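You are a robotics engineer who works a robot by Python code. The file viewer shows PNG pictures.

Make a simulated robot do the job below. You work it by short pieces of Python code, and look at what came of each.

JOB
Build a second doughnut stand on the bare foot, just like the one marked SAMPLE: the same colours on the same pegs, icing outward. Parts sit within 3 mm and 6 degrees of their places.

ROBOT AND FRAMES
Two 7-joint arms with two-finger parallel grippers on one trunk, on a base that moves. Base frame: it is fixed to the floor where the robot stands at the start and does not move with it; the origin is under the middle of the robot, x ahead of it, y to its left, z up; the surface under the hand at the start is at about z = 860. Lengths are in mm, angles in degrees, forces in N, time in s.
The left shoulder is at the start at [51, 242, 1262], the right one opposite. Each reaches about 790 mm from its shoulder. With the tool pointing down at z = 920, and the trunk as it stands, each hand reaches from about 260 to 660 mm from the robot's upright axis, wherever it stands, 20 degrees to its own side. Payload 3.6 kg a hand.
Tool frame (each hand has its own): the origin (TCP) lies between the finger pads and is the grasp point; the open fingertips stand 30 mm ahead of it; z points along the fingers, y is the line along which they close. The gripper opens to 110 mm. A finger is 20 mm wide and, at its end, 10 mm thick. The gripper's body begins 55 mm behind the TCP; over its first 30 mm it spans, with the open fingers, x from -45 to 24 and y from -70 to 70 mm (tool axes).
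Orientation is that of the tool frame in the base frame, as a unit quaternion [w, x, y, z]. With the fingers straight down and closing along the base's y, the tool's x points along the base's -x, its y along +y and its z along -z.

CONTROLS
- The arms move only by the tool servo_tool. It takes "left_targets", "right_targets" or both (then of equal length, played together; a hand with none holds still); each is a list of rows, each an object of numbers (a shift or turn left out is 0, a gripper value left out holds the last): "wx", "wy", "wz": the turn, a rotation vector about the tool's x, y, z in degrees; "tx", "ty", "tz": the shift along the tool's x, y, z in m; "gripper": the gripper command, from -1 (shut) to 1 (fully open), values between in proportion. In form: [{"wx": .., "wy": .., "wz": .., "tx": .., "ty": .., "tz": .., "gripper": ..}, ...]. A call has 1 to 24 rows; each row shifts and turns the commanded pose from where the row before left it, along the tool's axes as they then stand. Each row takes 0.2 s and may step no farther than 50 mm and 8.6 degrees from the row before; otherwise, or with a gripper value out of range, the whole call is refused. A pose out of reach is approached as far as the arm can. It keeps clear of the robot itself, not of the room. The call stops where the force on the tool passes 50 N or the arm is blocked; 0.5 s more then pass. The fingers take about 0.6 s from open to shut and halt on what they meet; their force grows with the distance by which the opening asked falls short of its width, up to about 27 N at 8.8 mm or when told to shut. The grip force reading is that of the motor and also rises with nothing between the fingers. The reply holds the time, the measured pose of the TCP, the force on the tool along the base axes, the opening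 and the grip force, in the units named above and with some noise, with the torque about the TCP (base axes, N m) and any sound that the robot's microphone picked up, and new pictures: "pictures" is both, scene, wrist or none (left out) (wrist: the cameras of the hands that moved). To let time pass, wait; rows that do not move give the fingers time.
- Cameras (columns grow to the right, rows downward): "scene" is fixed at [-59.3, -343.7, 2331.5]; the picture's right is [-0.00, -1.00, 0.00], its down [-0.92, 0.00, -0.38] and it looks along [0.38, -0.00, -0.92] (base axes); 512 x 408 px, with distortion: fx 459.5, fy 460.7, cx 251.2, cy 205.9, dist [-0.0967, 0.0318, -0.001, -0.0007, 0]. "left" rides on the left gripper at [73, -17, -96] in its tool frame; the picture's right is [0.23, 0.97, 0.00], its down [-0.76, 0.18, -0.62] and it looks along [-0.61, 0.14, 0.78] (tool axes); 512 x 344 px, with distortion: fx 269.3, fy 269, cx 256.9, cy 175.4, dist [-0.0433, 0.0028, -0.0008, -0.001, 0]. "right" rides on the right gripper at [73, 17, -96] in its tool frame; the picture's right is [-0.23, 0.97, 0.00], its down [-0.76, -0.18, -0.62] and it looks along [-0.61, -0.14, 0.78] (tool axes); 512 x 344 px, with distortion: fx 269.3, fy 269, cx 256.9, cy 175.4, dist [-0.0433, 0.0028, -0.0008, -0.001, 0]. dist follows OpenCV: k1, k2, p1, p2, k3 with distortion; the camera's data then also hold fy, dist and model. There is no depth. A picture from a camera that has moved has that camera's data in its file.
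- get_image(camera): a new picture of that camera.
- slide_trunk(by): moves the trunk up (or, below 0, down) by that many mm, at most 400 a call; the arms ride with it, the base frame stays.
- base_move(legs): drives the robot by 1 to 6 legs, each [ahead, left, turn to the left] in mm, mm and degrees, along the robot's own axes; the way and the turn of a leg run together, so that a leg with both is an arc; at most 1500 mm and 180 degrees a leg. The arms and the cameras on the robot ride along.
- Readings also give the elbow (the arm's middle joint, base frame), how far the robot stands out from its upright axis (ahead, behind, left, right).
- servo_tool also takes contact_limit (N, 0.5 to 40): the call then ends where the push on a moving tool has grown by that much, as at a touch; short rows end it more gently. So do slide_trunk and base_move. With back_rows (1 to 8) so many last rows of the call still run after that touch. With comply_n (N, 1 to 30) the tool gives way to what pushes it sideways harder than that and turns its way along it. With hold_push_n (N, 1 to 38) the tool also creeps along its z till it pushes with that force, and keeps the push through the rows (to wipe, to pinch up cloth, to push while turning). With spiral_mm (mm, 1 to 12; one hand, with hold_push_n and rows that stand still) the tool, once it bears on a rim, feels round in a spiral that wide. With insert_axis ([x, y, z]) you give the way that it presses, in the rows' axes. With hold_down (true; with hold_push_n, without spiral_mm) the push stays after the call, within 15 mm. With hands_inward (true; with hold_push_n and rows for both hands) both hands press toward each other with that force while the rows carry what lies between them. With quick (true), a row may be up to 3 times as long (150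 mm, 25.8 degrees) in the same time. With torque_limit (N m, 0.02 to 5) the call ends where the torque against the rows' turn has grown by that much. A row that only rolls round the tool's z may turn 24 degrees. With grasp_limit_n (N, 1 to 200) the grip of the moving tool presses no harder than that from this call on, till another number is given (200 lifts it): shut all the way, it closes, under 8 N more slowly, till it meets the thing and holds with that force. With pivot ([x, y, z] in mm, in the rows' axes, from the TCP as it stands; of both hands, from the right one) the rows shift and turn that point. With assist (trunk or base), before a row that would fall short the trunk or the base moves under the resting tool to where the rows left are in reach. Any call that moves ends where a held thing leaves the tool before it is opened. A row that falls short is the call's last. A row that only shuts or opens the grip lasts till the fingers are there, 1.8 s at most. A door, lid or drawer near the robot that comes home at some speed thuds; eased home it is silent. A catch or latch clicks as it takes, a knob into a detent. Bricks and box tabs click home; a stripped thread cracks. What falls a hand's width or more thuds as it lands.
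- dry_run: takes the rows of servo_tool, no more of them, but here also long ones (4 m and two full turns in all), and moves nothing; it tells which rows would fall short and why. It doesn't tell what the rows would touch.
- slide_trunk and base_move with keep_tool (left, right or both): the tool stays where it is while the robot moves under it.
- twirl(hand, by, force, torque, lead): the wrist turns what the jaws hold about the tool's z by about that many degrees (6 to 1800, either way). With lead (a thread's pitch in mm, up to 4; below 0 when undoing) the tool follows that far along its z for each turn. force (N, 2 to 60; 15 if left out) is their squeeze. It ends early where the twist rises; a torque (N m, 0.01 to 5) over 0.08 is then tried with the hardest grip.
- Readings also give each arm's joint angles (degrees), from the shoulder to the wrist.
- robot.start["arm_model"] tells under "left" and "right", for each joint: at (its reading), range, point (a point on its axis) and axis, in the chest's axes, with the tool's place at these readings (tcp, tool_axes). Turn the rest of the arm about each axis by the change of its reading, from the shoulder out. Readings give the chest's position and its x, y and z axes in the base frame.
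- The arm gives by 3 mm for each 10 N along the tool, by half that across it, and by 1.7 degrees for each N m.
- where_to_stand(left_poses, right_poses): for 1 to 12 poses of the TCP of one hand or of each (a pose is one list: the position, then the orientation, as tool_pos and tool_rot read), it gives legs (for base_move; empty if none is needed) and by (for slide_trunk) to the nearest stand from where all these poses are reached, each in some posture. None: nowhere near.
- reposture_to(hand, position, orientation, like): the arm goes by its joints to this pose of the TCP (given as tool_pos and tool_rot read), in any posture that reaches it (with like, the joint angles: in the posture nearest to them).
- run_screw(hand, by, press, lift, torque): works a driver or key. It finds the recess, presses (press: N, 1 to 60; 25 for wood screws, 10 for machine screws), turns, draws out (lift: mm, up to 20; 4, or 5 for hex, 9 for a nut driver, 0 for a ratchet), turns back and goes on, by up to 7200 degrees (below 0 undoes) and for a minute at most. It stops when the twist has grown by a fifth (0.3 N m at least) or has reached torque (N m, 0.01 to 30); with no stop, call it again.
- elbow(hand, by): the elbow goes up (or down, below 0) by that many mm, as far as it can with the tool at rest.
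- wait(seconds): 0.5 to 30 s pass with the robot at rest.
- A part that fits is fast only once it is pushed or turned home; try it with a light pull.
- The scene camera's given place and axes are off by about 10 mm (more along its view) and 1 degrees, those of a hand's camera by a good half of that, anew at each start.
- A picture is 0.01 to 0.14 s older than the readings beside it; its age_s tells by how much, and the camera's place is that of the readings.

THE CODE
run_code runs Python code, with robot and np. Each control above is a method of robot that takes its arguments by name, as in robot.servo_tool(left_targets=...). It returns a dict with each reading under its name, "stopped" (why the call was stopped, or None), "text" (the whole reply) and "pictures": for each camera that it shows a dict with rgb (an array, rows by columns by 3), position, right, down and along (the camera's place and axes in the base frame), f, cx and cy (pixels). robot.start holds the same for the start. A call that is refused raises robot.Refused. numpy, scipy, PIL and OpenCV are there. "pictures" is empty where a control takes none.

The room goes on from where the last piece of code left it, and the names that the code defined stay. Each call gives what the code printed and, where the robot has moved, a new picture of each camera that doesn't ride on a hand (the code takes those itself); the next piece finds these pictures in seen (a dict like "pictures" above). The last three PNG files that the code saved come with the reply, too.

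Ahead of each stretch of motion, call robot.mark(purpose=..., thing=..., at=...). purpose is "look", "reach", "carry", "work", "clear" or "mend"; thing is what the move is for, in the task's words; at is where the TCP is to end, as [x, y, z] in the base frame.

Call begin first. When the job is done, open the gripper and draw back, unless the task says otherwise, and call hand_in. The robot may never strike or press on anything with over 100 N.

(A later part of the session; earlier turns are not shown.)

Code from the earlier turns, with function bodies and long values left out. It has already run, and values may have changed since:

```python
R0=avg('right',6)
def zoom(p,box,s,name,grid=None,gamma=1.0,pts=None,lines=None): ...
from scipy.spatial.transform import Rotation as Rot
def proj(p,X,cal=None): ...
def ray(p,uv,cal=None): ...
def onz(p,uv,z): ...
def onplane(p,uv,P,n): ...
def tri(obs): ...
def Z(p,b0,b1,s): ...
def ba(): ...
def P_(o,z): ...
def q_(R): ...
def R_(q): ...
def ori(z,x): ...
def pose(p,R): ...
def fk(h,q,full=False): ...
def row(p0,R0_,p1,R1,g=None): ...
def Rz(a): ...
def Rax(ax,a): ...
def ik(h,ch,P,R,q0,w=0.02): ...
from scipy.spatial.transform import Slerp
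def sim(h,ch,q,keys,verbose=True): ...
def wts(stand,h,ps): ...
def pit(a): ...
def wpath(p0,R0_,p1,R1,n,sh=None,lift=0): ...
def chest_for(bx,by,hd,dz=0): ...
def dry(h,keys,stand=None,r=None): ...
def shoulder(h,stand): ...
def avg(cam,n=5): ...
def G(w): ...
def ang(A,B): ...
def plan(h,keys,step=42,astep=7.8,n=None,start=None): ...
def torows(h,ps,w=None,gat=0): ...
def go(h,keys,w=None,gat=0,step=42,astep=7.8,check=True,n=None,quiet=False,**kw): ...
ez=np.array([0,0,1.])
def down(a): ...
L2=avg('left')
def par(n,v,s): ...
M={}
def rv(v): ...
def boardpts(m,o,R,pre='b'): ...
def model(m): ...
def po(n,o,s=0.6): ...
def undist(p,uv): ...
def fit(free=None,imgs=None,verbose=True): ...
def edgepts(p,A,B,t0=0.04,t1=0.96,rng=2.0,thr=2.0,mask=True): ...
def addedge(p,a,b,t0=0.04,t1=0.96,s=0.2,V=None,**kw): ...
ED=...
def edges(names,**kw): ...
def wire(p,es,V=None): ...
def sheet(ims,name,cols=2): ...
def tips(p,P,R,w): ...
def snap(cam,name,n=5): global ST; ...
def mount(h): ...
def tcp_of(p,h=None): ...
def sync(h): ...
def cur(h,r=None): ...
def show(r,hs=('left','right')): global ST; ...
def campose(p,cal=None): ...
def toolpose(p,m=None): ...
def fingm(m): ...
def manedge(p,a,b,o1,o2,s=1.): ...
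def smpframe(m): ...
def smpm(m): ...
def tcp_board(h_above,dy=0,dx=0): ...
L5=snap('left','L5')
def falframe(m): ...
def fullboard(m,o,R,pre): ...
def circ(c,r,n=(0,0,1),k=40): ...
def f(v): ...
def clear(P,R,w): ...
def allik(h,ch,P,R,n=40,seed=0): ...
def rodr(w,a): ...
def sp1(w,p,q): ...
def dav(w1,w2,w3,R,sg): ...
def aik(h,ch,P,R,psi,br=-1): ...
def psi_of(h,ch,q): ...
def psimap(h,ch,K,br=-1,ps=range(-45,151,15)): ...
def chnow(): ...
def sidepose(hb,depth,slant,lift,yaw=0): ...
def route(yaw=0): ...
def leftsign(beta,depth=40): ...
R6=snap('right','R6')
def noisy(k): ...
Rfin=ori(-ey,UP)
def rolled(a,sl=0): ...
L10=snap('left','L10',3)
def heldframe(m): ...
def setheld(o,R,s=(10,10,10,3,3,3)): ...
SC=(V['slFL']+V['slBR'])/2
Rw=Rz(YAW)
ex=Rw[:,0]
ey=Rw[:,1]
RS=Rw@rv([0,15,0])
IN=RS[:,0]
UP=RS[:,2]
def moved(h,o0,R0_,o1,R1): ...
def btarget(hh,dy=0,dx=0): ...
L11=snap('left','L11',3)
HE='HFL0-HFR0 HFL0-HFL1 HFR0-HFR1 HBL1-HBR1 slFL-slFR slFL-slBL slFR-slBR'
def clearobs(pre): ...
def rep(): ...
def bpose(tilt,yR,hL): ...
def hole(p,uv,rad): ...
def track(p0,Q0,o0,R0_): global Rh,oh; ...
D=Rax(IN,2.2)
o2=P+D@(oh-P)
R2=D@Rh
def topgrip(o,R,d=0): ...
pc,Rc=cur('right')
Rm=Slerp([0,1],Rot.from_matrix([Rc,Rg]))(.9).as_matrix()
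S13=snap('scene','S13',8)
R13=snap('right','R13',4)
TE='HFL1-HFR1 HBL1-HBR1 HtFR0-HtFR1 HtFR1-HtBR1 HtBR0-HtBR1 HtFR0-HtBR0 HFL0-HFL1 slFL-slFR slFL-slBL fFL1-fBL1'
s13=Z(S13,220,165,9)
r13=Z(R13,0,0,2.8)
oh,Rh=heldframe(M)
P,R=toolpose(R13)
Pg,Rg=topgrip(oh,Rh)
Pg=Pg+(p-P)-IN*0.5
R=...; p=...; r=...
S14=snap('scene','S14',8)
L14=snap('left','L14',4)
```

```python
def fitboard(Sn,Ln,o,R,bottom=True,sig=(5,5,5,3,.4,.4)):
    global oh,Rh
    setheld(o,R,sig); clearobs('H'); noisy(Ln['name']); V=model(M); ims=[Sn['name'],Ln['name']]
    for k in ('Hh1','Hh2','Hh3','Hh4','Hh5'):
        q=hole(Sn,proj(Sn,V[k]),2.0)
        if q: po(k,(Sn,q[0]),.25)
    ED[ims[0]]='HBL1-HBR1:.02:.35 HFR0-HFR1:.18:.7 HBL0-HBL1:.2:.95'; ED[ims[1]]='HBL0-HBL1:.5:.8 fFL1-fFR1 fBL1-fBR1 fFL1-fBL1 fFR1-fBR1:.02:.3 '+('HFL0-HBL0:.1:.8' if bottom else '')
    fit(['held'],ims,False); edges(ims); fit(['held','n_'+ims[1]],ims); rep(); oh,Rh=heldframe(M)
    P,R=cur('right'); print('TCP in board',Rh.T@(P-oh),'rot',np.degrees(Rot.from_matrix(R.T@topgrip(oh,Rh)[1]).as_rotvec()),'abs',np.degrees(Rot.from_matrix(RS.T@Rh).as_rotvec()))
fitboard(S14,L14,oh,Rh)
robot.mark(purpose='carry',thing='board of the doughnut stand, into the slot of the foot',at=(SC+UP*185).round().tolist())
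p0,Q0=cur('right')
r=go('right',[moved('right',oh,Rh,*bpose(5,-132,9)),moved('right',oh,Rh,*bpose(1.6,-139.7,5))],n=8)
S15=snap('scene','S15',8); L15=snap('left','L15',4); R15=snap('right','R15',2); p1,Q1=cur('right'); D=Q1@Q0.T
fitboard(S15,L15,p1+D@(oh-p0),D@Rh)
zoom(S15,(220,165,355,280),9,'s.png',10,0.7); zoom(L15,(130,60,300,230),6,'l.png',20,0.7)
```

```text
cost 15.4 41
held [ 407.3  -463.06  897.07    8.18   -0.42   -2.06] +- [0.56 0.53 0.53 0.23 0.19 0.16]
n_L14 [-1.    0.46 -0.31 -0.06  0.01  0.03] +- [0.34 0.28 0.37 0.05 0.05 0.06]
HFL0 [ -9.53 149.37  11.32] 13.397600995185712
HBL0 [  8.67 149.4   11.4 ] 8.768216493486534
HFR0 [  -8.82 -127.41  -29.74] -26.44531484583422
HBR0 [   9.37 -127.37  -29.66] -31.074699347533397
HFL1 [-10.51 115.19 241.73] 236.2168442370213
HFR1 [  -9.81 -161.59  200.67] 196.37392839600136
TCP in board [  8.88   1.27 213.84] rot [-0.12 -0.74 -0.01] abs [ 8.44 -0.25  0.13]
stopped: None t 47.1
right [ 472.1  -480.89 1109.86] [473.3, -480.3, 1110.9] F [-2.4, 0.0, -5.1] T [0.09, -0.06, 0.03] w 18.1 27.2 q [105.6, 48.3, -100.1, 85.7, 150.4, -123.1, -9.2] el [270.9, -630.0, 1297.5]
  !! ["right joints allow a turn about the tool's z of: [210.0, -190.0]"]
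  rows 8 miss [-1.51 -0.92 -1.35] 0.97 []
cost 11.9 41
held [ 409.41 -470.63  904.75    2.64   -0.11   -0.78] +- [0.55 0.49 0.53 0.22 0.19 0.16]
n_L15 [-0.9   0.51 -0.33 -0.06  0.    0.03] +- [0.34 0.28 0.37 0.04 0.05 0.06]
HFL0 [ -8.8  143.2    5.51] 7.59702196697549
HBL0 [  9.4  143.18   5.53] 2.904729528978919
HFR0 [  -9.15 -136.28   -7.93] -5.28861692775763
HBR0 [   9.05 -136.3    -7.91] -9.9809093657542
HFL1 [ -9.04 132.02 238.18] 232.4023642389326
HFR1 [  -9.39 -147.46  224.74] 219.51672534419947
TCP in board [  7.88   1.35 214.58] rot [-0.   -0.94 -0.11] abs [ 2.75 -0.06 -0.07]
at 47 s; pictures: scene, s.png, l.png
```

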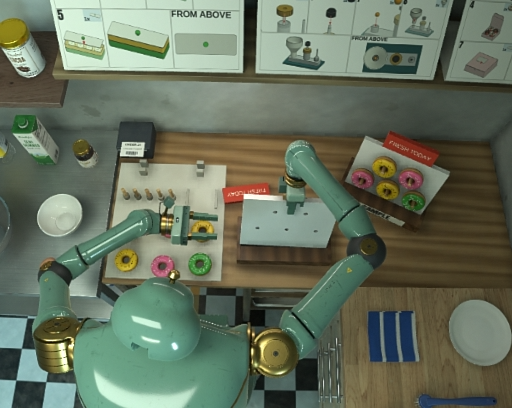

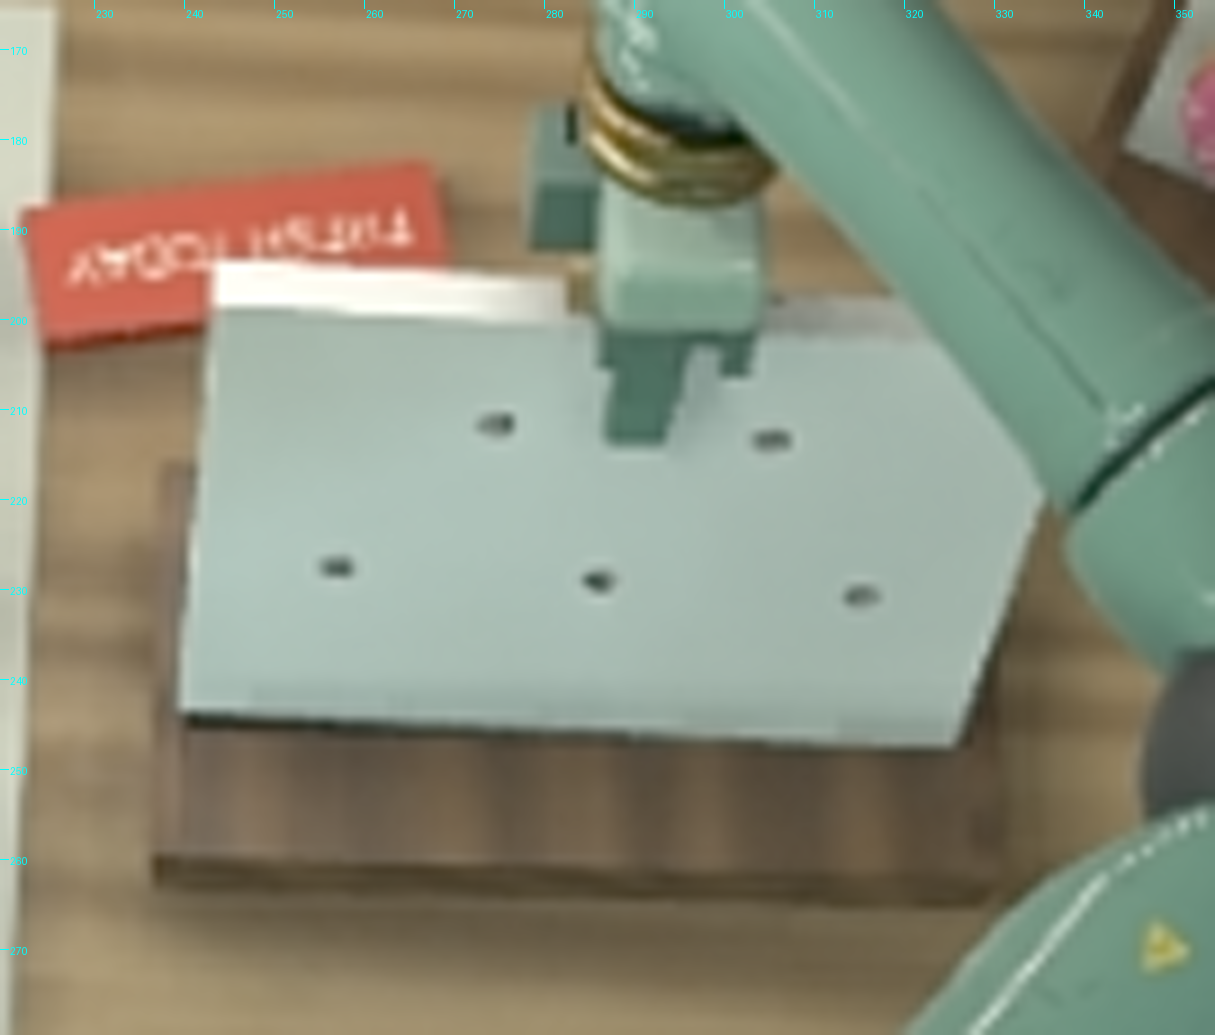

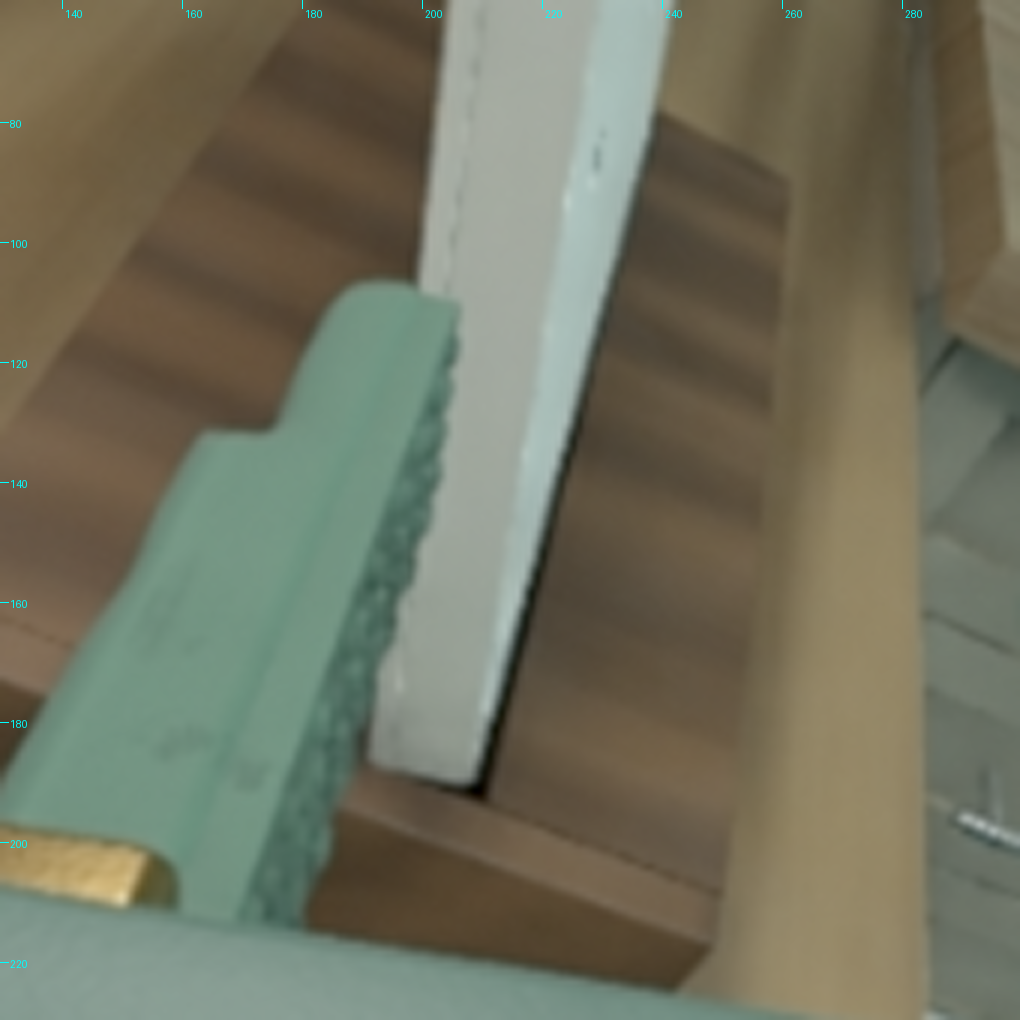

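```python
p0,Q0=cur('right')
ks=[moved('right',oh,Rh,*bpose(*a)) for a in ((1.9,-140.6,4.5),(0.8,-140.8,-4),(0,-140.1,-14),(0,-139.9,-32))]
ps=[]; st=(p0,Q0)
for k,n_ in zip(ks,(2,3,2,4)): ps+=plan('right',[k],n=n_,start=st); st=k
r=robot.servo_tool(right_targets=torows('right',ps),contact_limit=10); show(r,('right',))
S16=snap('scene','S16',8); L16=snap('left','L16',4); p1,Q1=cur('right'); D=Q1@Q0.T
fitboard(S16,L16,p1+D@(oh-p0),D@Rh,bottom=False)
zoom(S16,(220,165,355,280),9,'s.png',10,0.7); zoom(L16,(130,60,300,230),6,'l.png',20,0.7)
```

```text
stopped: None t 49.8
right [ 464.97 -472.95 1082.59] [466.0, -473.0, 1084.4] F [0.3, -0.8, -5.9] T [0.12, -0.01, 0.13] w 18.1 26.7 q [103.0, 47.8, -100.5, 89.1, 145.3, -120.5, -7.9] el [273.3, -629.4, 1286.3]
  !! ["right joints allow a turn about the tool's z of: [200.0, -190.0]"]
weak L16 HBL0 HBL1
cost 11.2 37
held [ 401.9  -474.4   879.16   -0.28   -0.21    0.02] +- [1.05 0.63 2.54 0.27 0.28 0.23]
n_L16 [-0.73  0.59 -0.39 -0.06 -0.01  0.05] +- [0.36 0.28 0.37 0.04 0.05 0.06]
HFL0 [ -9.41 139.44 -28.52] -25.112809209930788
HBL0 [  8.79 139.43 -28.45] -29.757183121151456
HFR0 [  -9.64 -140.36  -27.19] -23.771173911880055
HBR0 [   8.56 -140.38  -27.13] -28.415547823100837
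HFL1 [-10.27 140.55 204.42] 200.10839787975954
HFR1 [ -10.5  -139.26  205.74] 201.45003317781027
TCP in board [  9.01   1.75 212.79] rot [ 0.05 -0.98 -0.07] abs [-0.27 -0.21 -0.05]
at 50 s; pictures: scene, s.png, l.png
```

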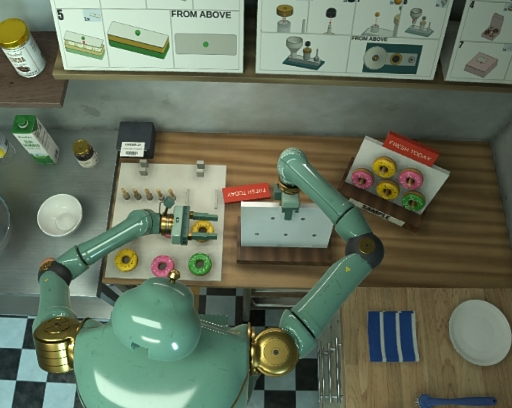

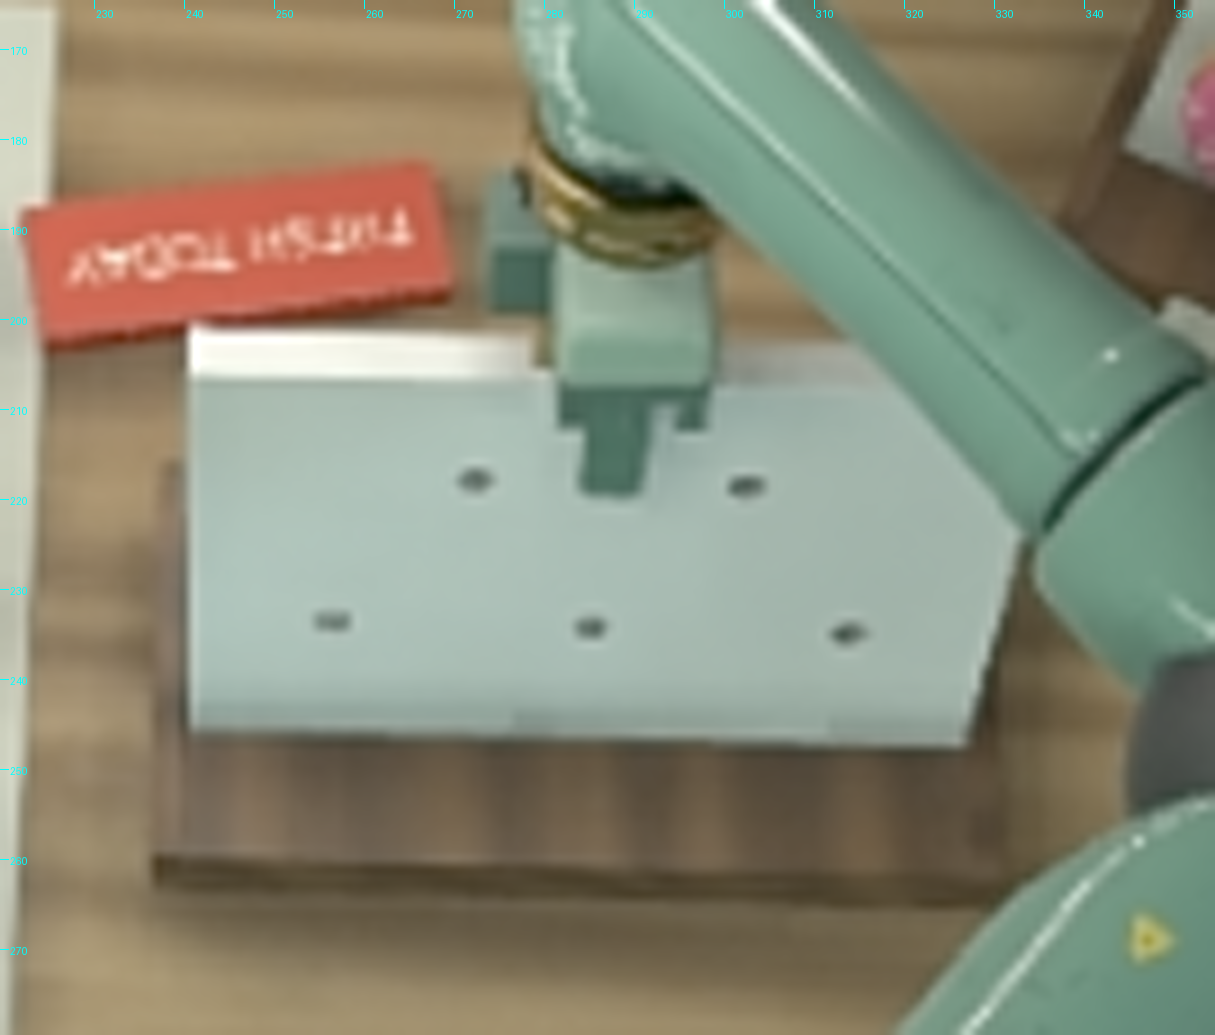

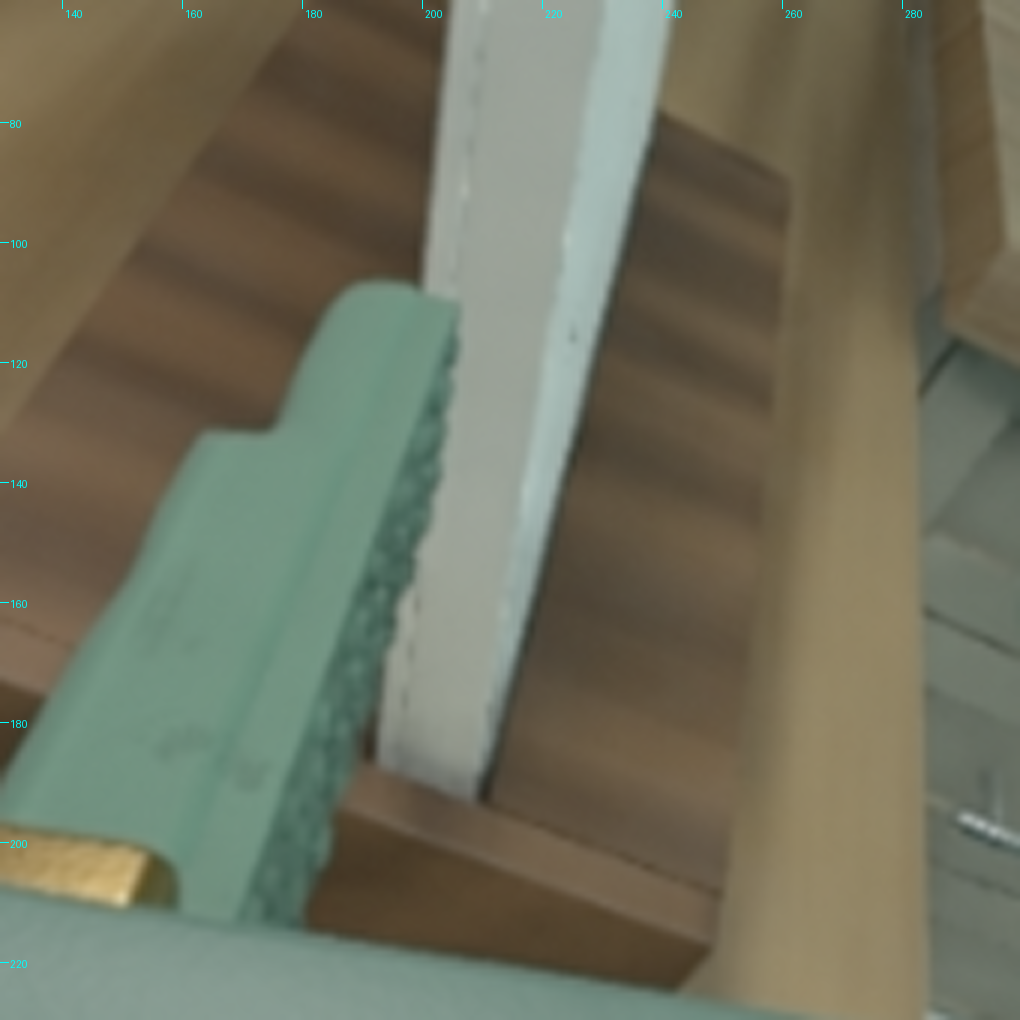

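```python
robot.mark(purpose='work',thing='board of the doughnut stand, press home in the foot',at=(SC+UP*182).round().tolist())
def shift(h,v,n,**kw):
    p,R=cur(h); t=R.T@np.array(v,float)/n/1000
    r=robot.servo_tool(**{h+'_targets':[dict(tx=float(t[0]),ty=float(t[1]),tz=float(t[2]))]*n+[{}]*kw.pop('still',0)},**kw); show(r,(h,)); print('  moved',RS.T@(cur(h)[0]-p),'F',RS.T@r[h+'_wrist_force']); return r
r=shift('right',-UP*12,6,contact_limit=24)
print(RS.T@(cur('right')[0]-SC))
```

```text
stopped: stopped in row 6 (right hand): the force on the tool changed by as much as was asked; the commanded pose now lies on the row's line, as far along as the tool got t 51.6
right [ 466.1  -473.75 1082.18] [466.0, -473.5, 1082.9] F [-1.0, -0.4, -4.0] T [0.16, 0.05, 0.1] w 18.1 26.9 q [102.8, 48.0, -100.4, 89.0, 145.3, -120.5, -8.1] el [271.2, -629.6, 1288.0]
  !! ["right joints allow a turn about the tool's z of: [200.0, -190.0]", "stopped in row 6 (right hand): the force on the tool changed by as much as was asked; the commanded pose now lies on the row's line, as far along as the tool got"]
  moved [ 1.21 -0.79 -0.09] F [ 0.08 -0.42 -4.12]
[ -0.08   1.5  184.86]
at 52 s; pictures: scene
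```

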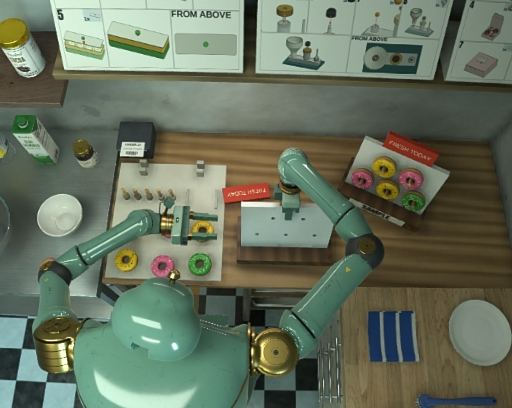

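```python
r=shift('right',UP*5,4,contact_limit=7)
print(RS.T@(cur('right')[0]-SC))
```

```text
stopped: None t 52.7
right [ 466.05 -472.87 1085.64] [466.9, -472.6, 1087.1] F [-1.7, -0.3, -6.2] T [0.01, 0.08, 0.19] w 18.1 27.3 q [103.4, 47.6, -100.6, 88.8, 145.9, -121.1, -7.7] el [274.6, -627.4, 1291.4]
  !! ["right joints allow a turn about the tool's z of: [200.0, -190.0]"]
  moved [-0.97  0.89  3.33] F [-0.03 -0.33 -6.43]
[ -1.05   2.39 188.19]
at 53 s; pictures: scene
```

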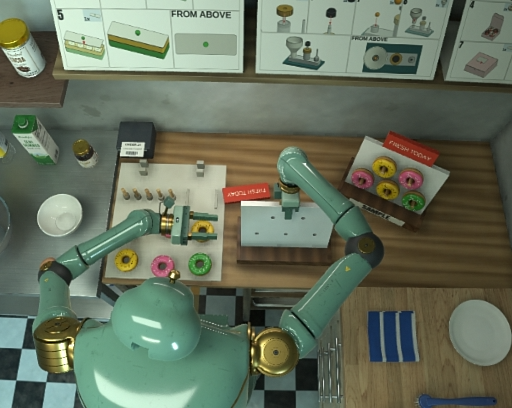

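```python
r=robot.servo_tool(right_targets=[{'tz':0.003}]+[{}]*5,hold_push_n=30); show(r,('right',))
print(RS.T@(cur('right')[0]-SC),RS.T@r['right_wrist_force'])
R17=snap('right','R17',2); L17=snap('left','L17',3)
sheet([zoom(R15,(170,80,340,240),4,None,20,.7),zoom(R17,(170,80,340,240),4,None,20,.7),zoom(L16,(130,60,300,220),4,None,20,.7),zoom(L17,(130,60,300,220),4,None,20,.7)],'r.png')
```

```text
stopped: None t 54.0
right [ 464.94 -471.89 1082.11] [465.4, -472.1, 1082.9] F [6.8, -4.7, 23.3] T [0.02, 0.28, 0.19] w 18.1 26.6 q [102.5, 48.0, -100.2, 89.2, 144.9, -120.3, -8.2] el [275.6, -631.6, 1286.0]
  !! ["right joints allow a turn about the tool's z of: [200.0, -190.0]"]
[ -1.22   3.34 184.48] [ 0.63 -4.56 24.29]
at 54 s; pictures: scene, r.png
```

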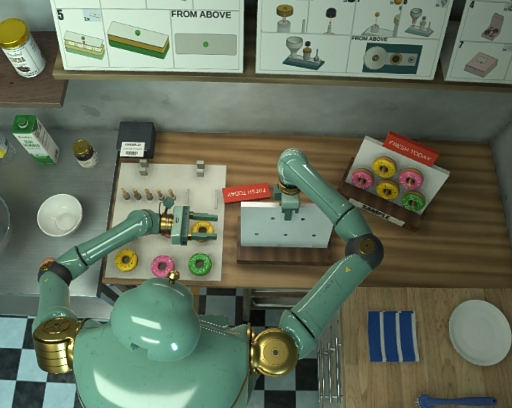

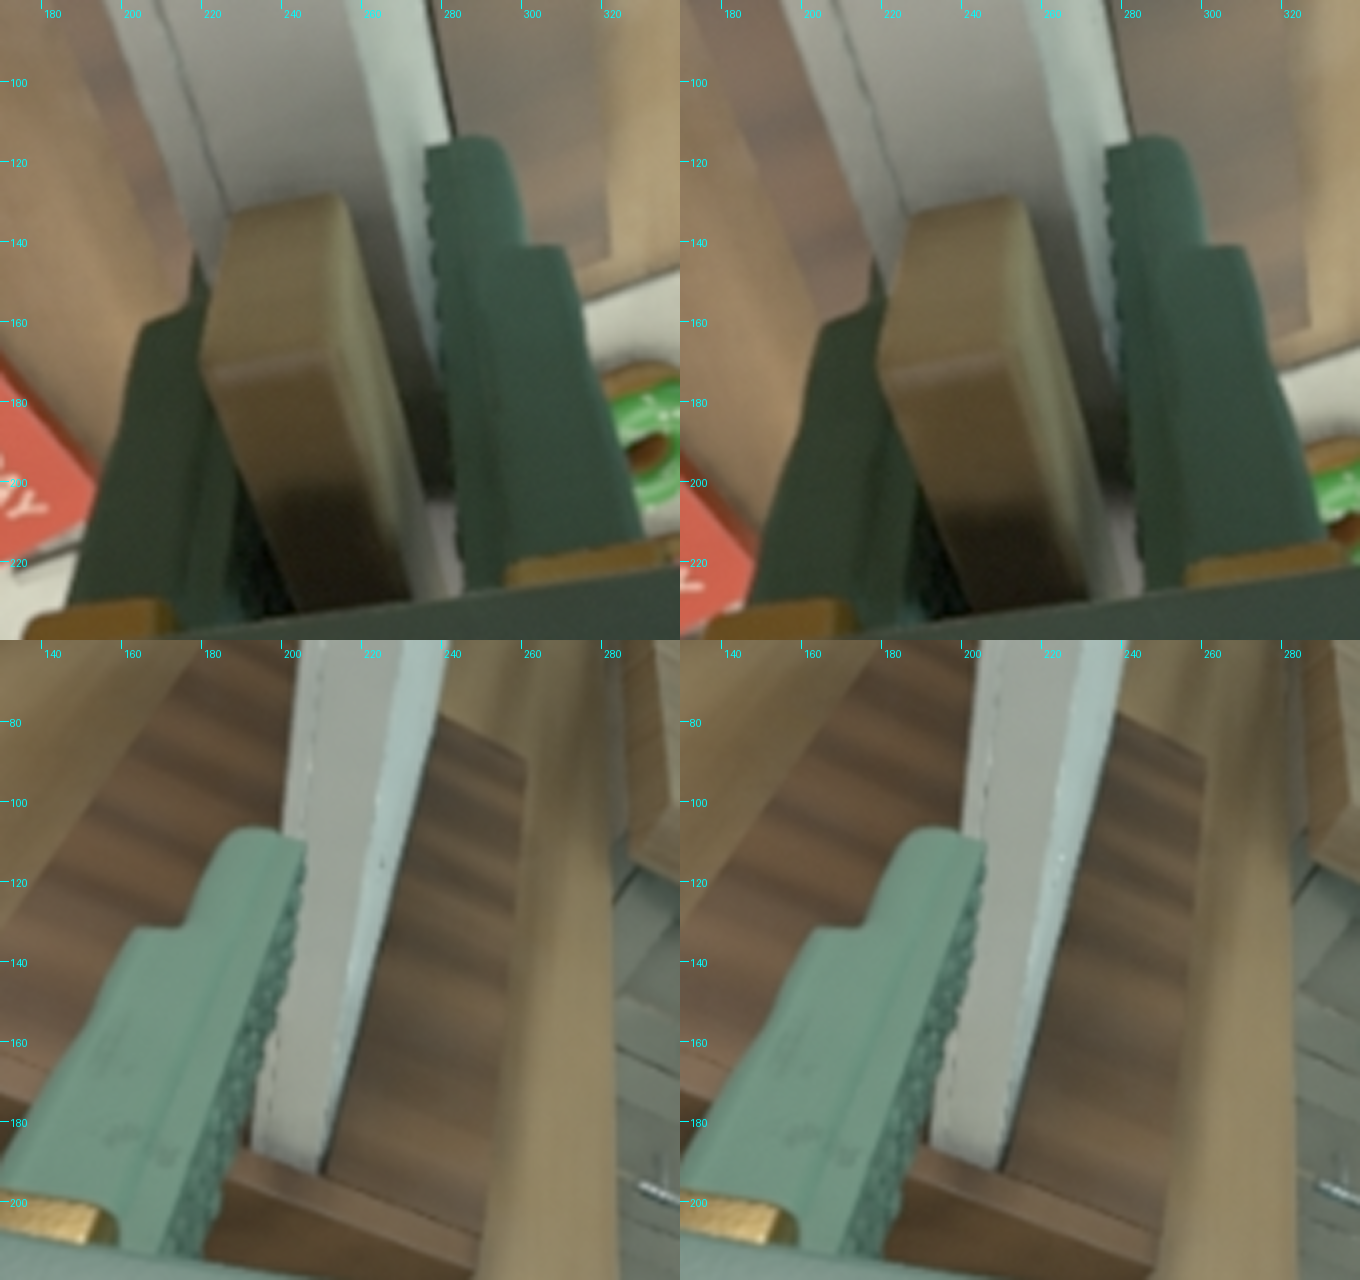

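```python
r=shift('right',UP*11,4,still=2)
print(RS.T@(cur('right')[0]-SC))
```

```text
stopped: None t 55.4
right [ 464.67 -471.89 1082.3 ] [465.1, -472.0, 1083.0] F [2.7, -0.2, 1.5] T [0.1, -0.12, 0.1] w 18.1 27.1 q [102.6, 48.2, -100.2, 89.6, 144.9, -120.2, -8.0] el [270.5, -632.2, 1287.3]
  !! ["right joints allow a turn about the tool's z of: [200.0, -190.0]"]
  moved [-0.31 -0.01  0.11] F [ 2.22 -0.14  2.15]
[ -1.54   3.34 184.6 ]
at 55 s; pictures: scene
```

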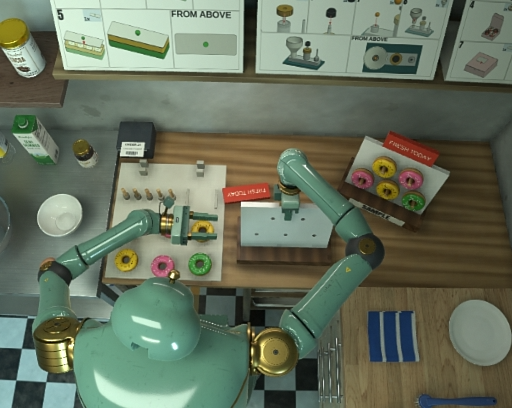

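```python
r=shift('right',UP*7,3,still=2)
print(RS.T@(cur('right')[0]-SC))
```

```text
stopped: None t 56.5
right [ 465.59 -471.99 1083.78] [465.5, -472.5, 1084.8] F [0.2, -1.7, -6.2] T [0.02, -0.13, 0.12] w 18.1 26.8 q [103.1, 47.8, -100.5, 89.4, 145.4, -120.8, -7.5] el [271.7, -629.5, 1290.7]
  !! ["right joints allow a turn about the tool's z of: [200.0, -200.0]"]
  moved [ 0.51 -0.08  1.67] F [ 1.83 -1.7  -5.93]
[ -1.02   3.26 186.26]
at 57 s; pictures: scene
```

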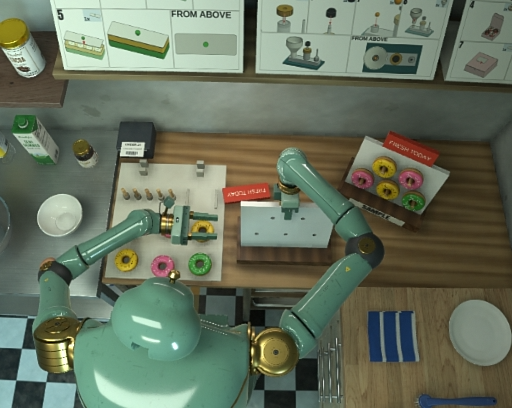

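```python
def slotlines(p,lean=15,dep=30):
    V=model(M); u=(Rw@rv([0,lean,0]))[:,2]; L=[]
    for k in ('slFL','slBL','slFR','slBR'): L.append(proj(p,np.array([V[k],V[k]-u*dep])))
    for a,b in (('slFL','slFR'),('slBL','slBR')): L.append(proj(p,np.array([V[a]-u*dep,V[b]-u*dep])))
    return L
def enh(p,box,s,lines=None,k=2.2):
    q=dict(p); q['rgbf']=np.clip(p['rgbf']*k,0,255); return zoom(q,box,s,None,10,.55,lines=lines)
its=[(R0,(100,110,145,155)),(L2,(0,5,110,115)),(L5,(95,92,150,147)),(R6,(370,55,415,100))]
sheet([enh(p,b,380/(b[2]-b[0])) for p,b in its]+[enh(p,b,380/(b[2]-b[0]),slotlines(p)) for p,b in its],'s.png',4)
sheet([zoom(L11,(70,0,150,80),9,None,10,.55),zoom(L10,(135,10,215,90),9,None,10,.55)],'l.png')
```

```text
at 57 s; pictures: s.png, l.png
```

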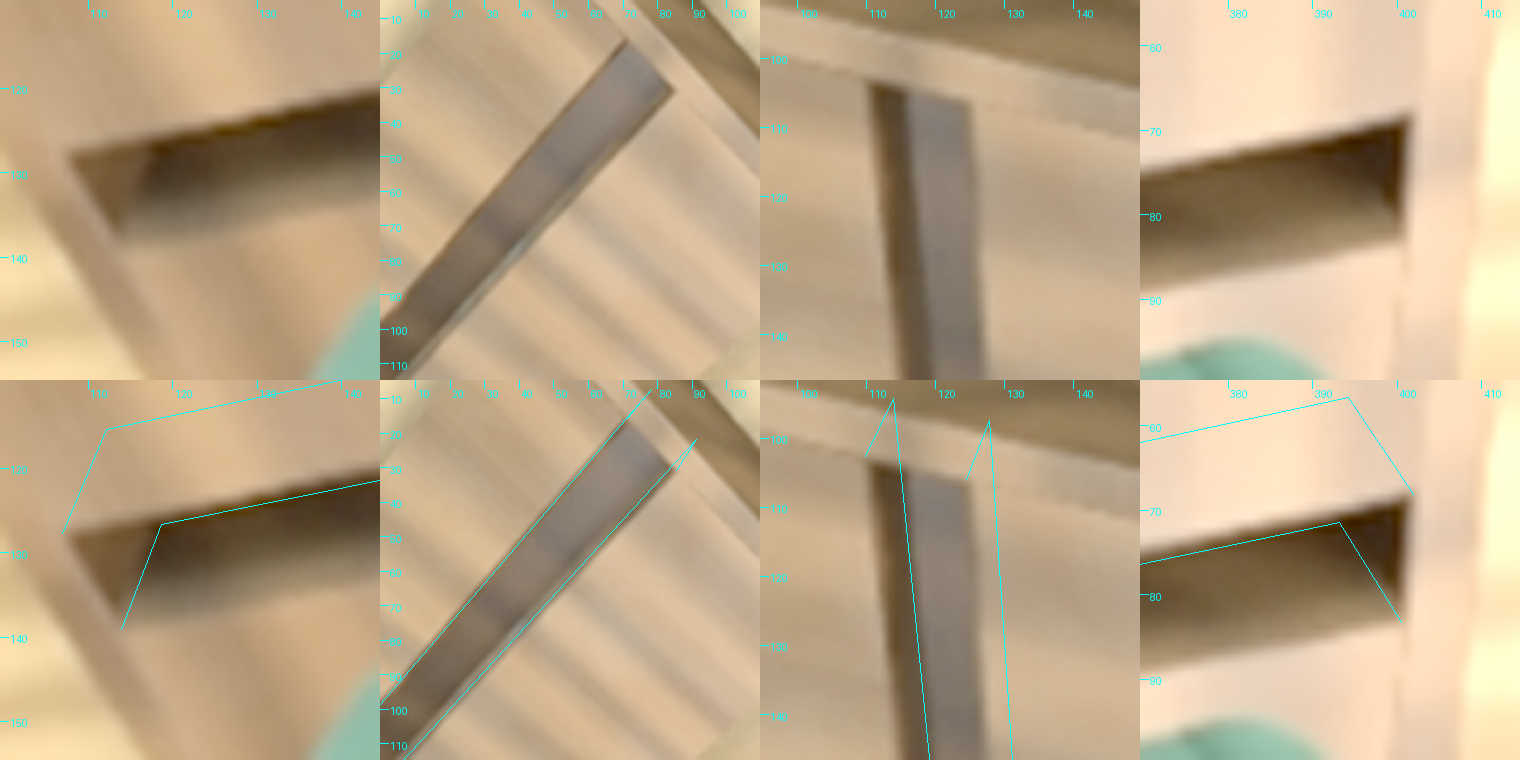

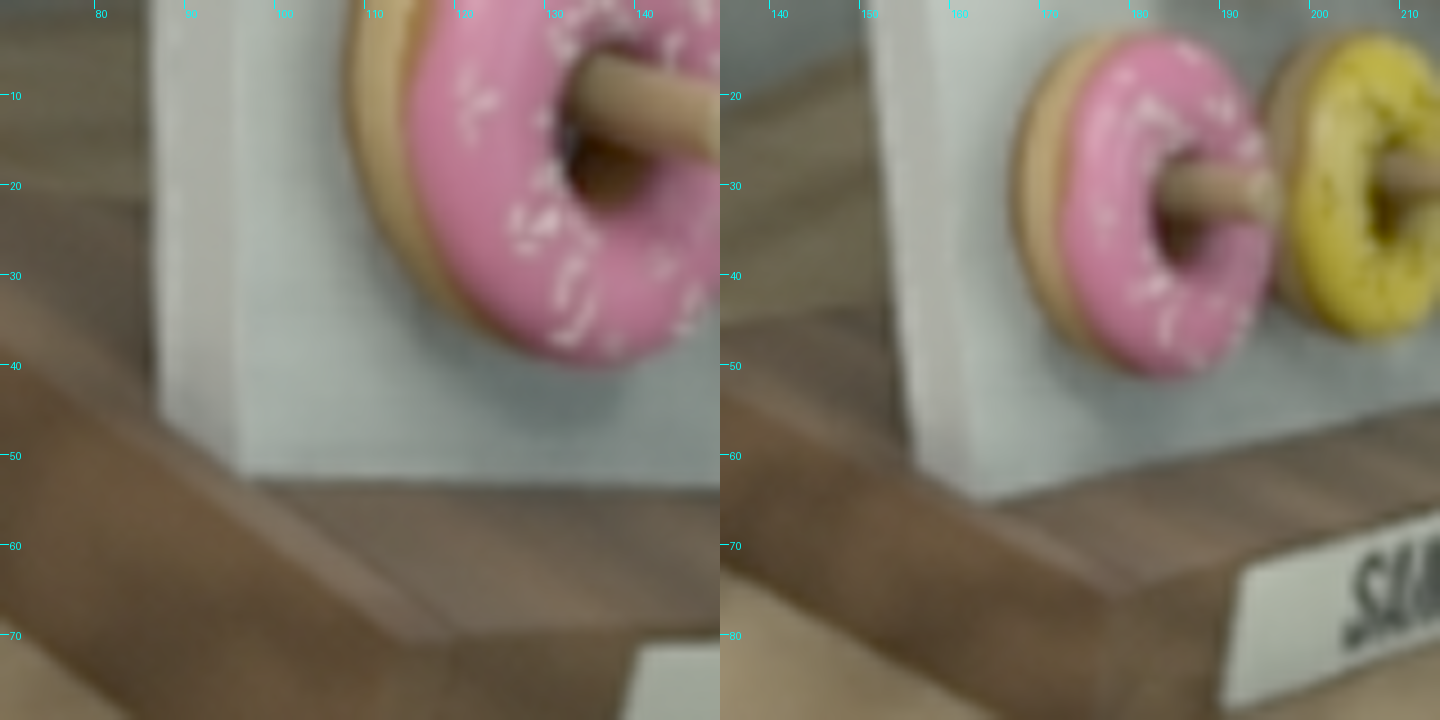

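```python
p0,Q0=cur('right')
r=shift('right',UP*32-ey*1.5+IN*0.8,5)
S18=snap('scene','S18',8); L18=snap('left','L18',4)
fitboard(S18,L18,btarget(4),RS)
zoom(L18,(130,60,300,230),6,'l.png',20,0.7)
```

```text
stopped: None t 58.1
right [ 476.52 -474.69 1115.95] [475.7, -476.3, 1117.5] F [-1.0, 0.0, -6.7] T [-0.01, -0.13, 0.01] w 18.1 26.5 q [107.1, 46.2, -101.2, 85.7, 150.6, -125.2, -6.7] el [274.1, -621.7, 1305.3]
  !! ["right joints allow a turn about the tool's z of: [200.0, -190.0]"]
  moved [ 2.28 -2.48 33.92] F [ 0.77 -0.02 -6.73]
weak L18 HBL0 HBL1
cost 13.4 39
held [ 413.37 -476.65  911.     -0.36   -0.07   -0.2 ] +- [0.81 0.59 0.64 0.27 0.27 0.23]
n_L18 [-0.73  0.32 -0.52 -0.03 -0.    0.06] +- [0.35 0.28 0.38 0.05 0.05 0.06]
HFL0 [ -5.96 137.42   5.17] 6.538481893958533
HBL0 [ 12.23 137.33   5.2 ] 1.8529142054610475
HFR0 [  -7.33 -142.38    6.59] 8.264500878188528
HBR0 [  10.87 -142.47    6.62] 3.5789331896910426
HFL1 [ -6.27 138.61 238.11] 231.61799692251714
HFR1 [  -7.64 -141.19  239.53] 233.34401590674713
TCP in board [  8.18   2.21 214.3 ] rot [-0.26 -1.01  0.02] abs [-0.29 -0.08 -0.28]
at 58 s; pictures: scene, l.png
```

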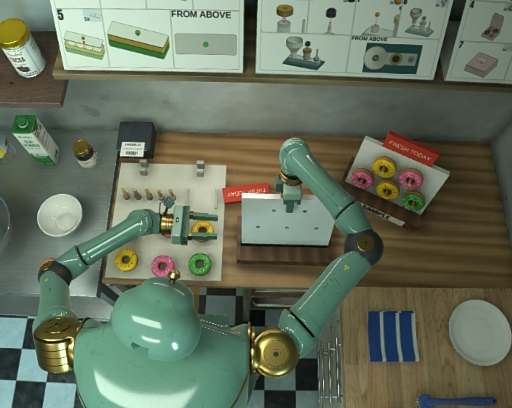

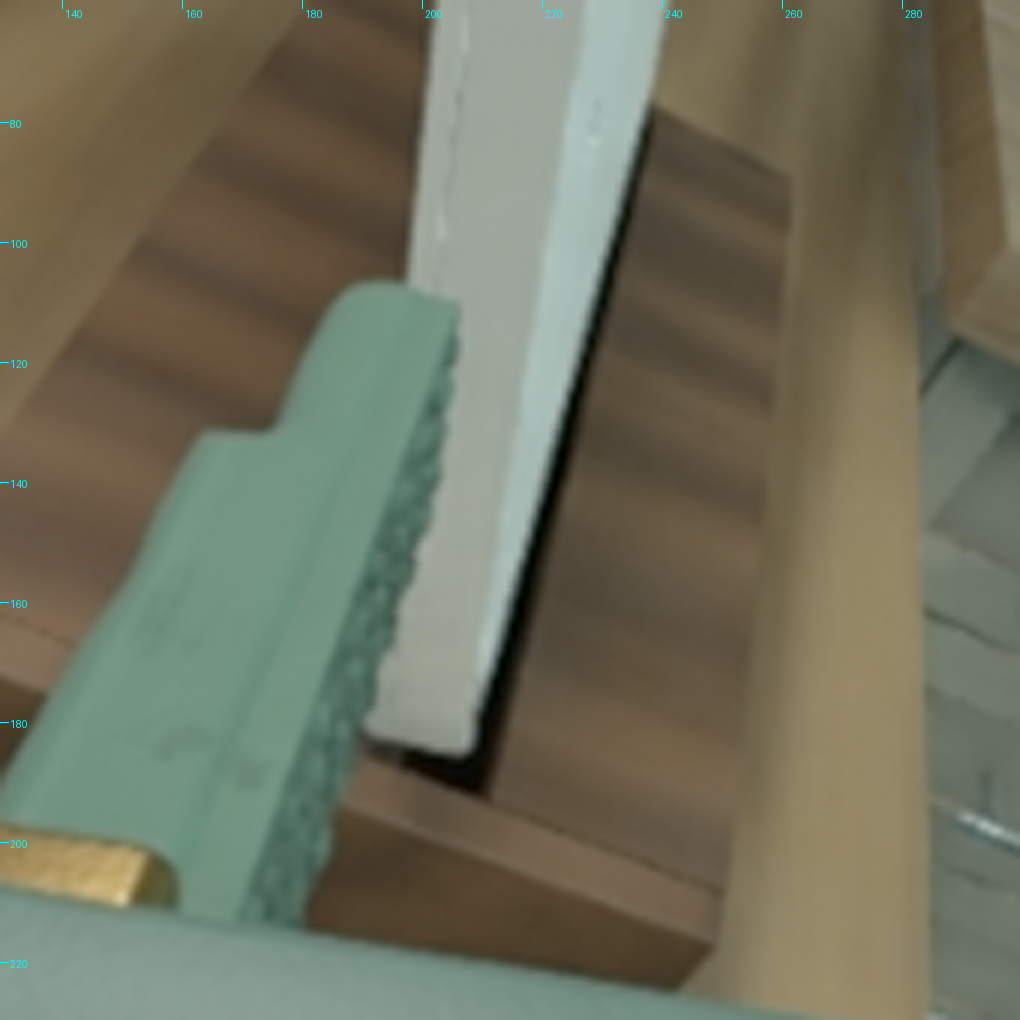

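```python
def moves(h,vs,**kw):
    p,R=cur(h); rows=[]
    for v in vs:
        t=R.T@np.array(v,float)/1000; rows.append(dict(tx=float(t[0]),ty=float(t[1]),tz=float(t[2])))
    r=robot.servo_tool(**{h+'_targets':rows},**kw); show(r,(h,)); print('  moved',RS.T@(cur(h)[0]-p),'F',RS.T@r[h+'_wrist_force'],'at',RS.T@(cur(h)[0]-SC)); return r
r=moves('right',[-IN*2.0+ey*1.9-UP*1.5,-UP*4]+[-UP*7]*4,contact_limit=10)
if (cur('right')[0]-SC)@UP<190:
    r=moves('right',[-UP*3]*2+[UP*0]*6,hold_push_n=36)
    f=RS.T@r['right_wrist_force']
    r=moves('right',[UP*(f[2]*0.5+8)/5]*5+[UP*0]*2)
```

```text
stopped: stopped in row 4 (right hand): the force on the tool changed by as much as was asked; the commanded pose now lies on the row's line, as far along as the tool got t 59.5
right [ 471.85 -471.88 1111.43] [472.3, -471.8, 1113.5] F [-0.3, 0.6, -6.0] T [0.0, -0.17, 0.03] w 18.1 27.0 q [106.7, 46.3, -101.2, 86.5, 150.3, -124.7, -6.4] el [275.7, -625.5, 1304.1]
  !! ["right joints allow a turn about the tool's z of: [200.0, -190.0]", "stopped in row 4 (right hand): the force on the tool changed by as much as was asked; the commanded pose now lies on the row's line, as far along as the tool got"]
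  moved [-3.4   2.71 -5.59] F [ 1.25  0.59 -5.88] at [ -2.14   3.49 214.59]
at 59 s; pictures: scene
```

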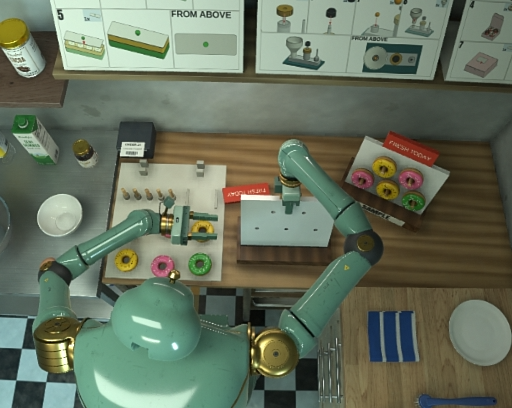

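```python
S19=snap('scene','S19',8); L19=snap('left','L19',4)
fitboard(S19,L19,btarget(0),RS)
sheet([zoom(q,(175,150,235,210),8,None,10,.7) for q in (L19,L17,L18)]+[zoom(q,b,16,None,10,.6) for q,b in ((S19,(228,228,258,258)),(S19,(310,228,340,258)),(S16,(310,228,340,258)))],'l.png',3)
```

```text
no edge L19 HFL0 HBL0
  edge L19 fFL1 fFR1 [ 0.3 -0.6]
cost 15.4 39
held [ 410.31 -474.47  904.97   -0.54    0.22   -0.31] +- [0.69 0.55 0.97 0.26 0.25 0.21]
n_L19 [-0.75  0.42 -0.6  -0.02 -0.02  0.07] +- [0.35 0.29 0.38 0.05 0.05 0.06]
HFL0 [ -7.02 139.54  -1.83] 0.04610937153290706
HBL0 [ 11.18 139.4   -1.9 ] -4.726360370201405
HFR0 [  -9.15 -140.25    0.33] 2.691057994429798
HBR0 [   9.04 -140.39    0.27] -2.0814117473045144
HFL1 [ -6.17 141.34 231.1 ] 224.8200036274892
HFR1 [  -8.3  -138.45  233.26] 227.46495225038586
TCP in board [  5.15   2.23 215.38] rot [-0.33 -0.75  0.2 ] abs [-0.44  0.21 -0.44]
at 59 s; pictures: l.png
```

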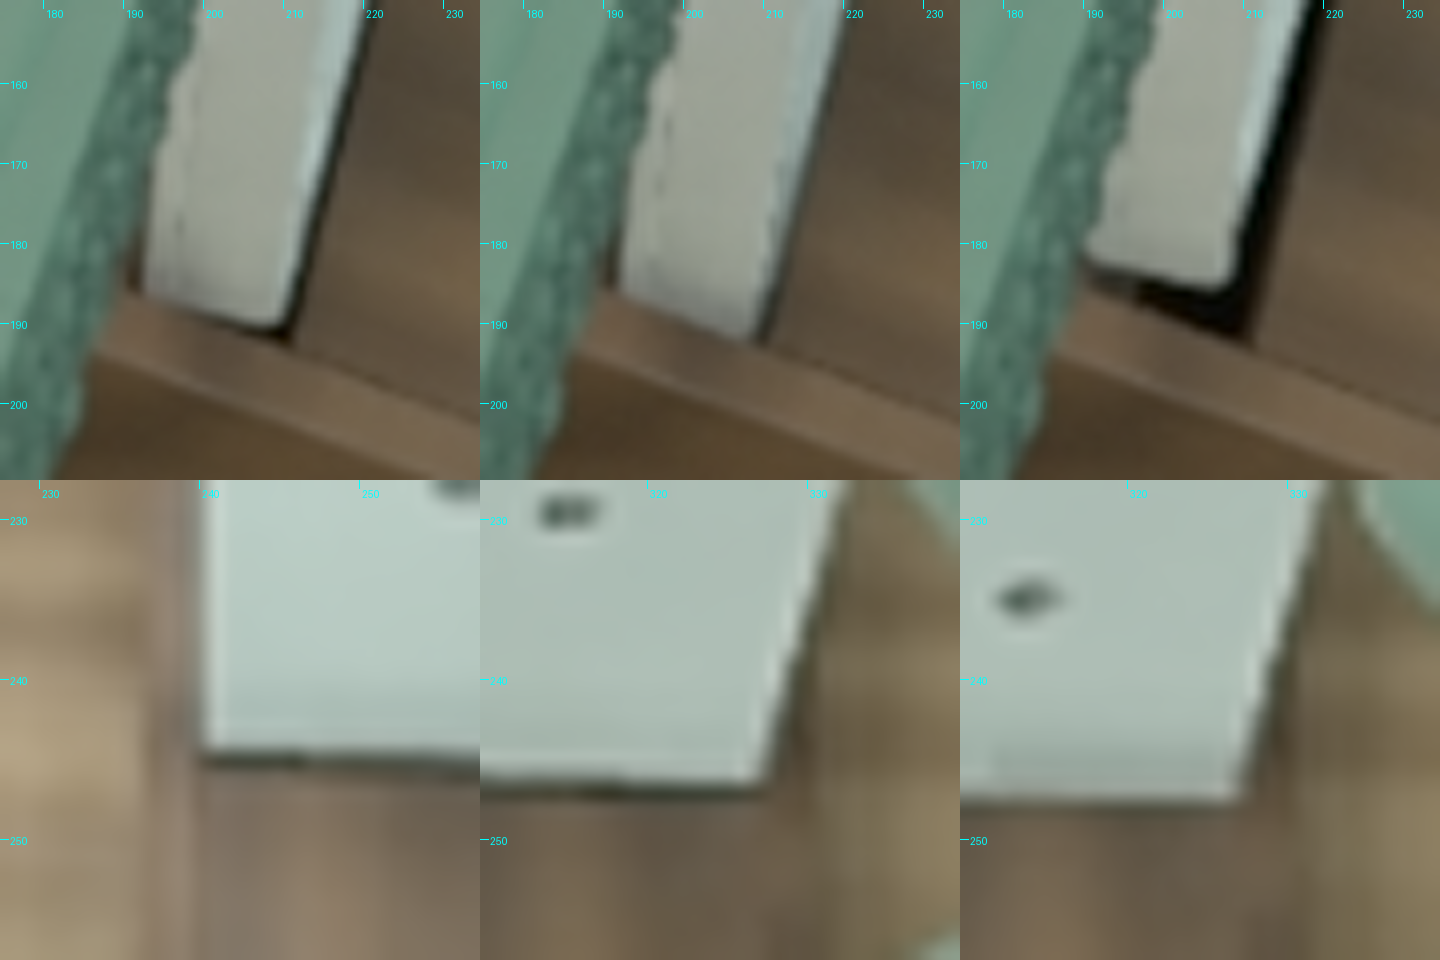

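```python
r=moves('right',[ey*1.3+UP*0.5+IN*0.5,-UP*3,-UP*6,-UP*7-ey*1.3,-UP*7-ey*0.8,-UP*7],contact_limit=10)
if (cur('right')[0]-SC)@UP<190:
    r=moves('right',[-UP*3]*2+[UP*0]*6,hold_push_n=36)
    f=RS.T@r['right_wrist_force']
    r=moves('right',[UP*(f[2]*0.5+8)/5]*5+[UP*0]*2)
```

```text
stopped: None t 62.0
right [ 465.3  -473.64 1084.15] [465.8, -474.8, 1085.4] F [0.8, 0.6, -5.4] T [0.09, -0.26, 0.04] w 18.1 26.5 q [102.9, 48.0, -100.2, 89.0, 145.6, -120.9, -7.8] el [274.7, -633.1, 1286.9]
  !! ["right joints allow a turn about the tool's z of: [200.0, -190.0]"]
  moved [  0.76  -1.89 -28.03] F [ 2.16  0.62 -5.01] at [ -1.37   1.6  186.56]
stopped: stopped in row 8 (right hand): the force on the tool passed its limit at 61 N (the readings are from after the stop); the commanded pose is now the measured one t 63.9
right [ 464.13 -474.11 1080.43] [464.7, -473.7, 1081.7] F [0.6, -0.4, -4.1] T [0.16, -0.1, 0.0] w 18.1 27.0 q [102.5, 48.0, -100.1, 88.9, 145.4, -120.8, -8.0] el [271.0, -630.2, 1286.5]
  !! ["right joints allow a turn about the tool's z of: [200.0, -190.0]", 'stops so far: 1, the hardest at 61 N', 'stopped in row 8 (right hand): the force on the tool passed its limit at 61 N (the readings are from after the stop); the commanded pose is now the measured one']
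  moved [-0.15 -0.5  -3.89] F [ 1.65 -0.39 -3.8 ] at [ -1.53   1.11 182.66]
stopped: None t 65.5
right [ 466.28 -473.53 1086.38] [467.8, -473.4, 1088.3] F [-0.2, -0.3, -5.7] T [0.0, 0.06, 0.01] w 18.1 26.9 q [103.0, 47.5, -100.2, 88.1, 146.4, -121.6, -8.0] el [272.9, -627.9, 1290.1]
  !! ["right joints allow a turn about the tool's z of: [200.0, -190.0]", 'stops so far: 1, the hardest at 61 N']
  moved [0.53 0.63 6.3 ] F [ 1.29 -0.3  -5.56] at [ -1.     1.74 188.96]
at 66 s; hardest force stop 61 N; pictures: scene
```

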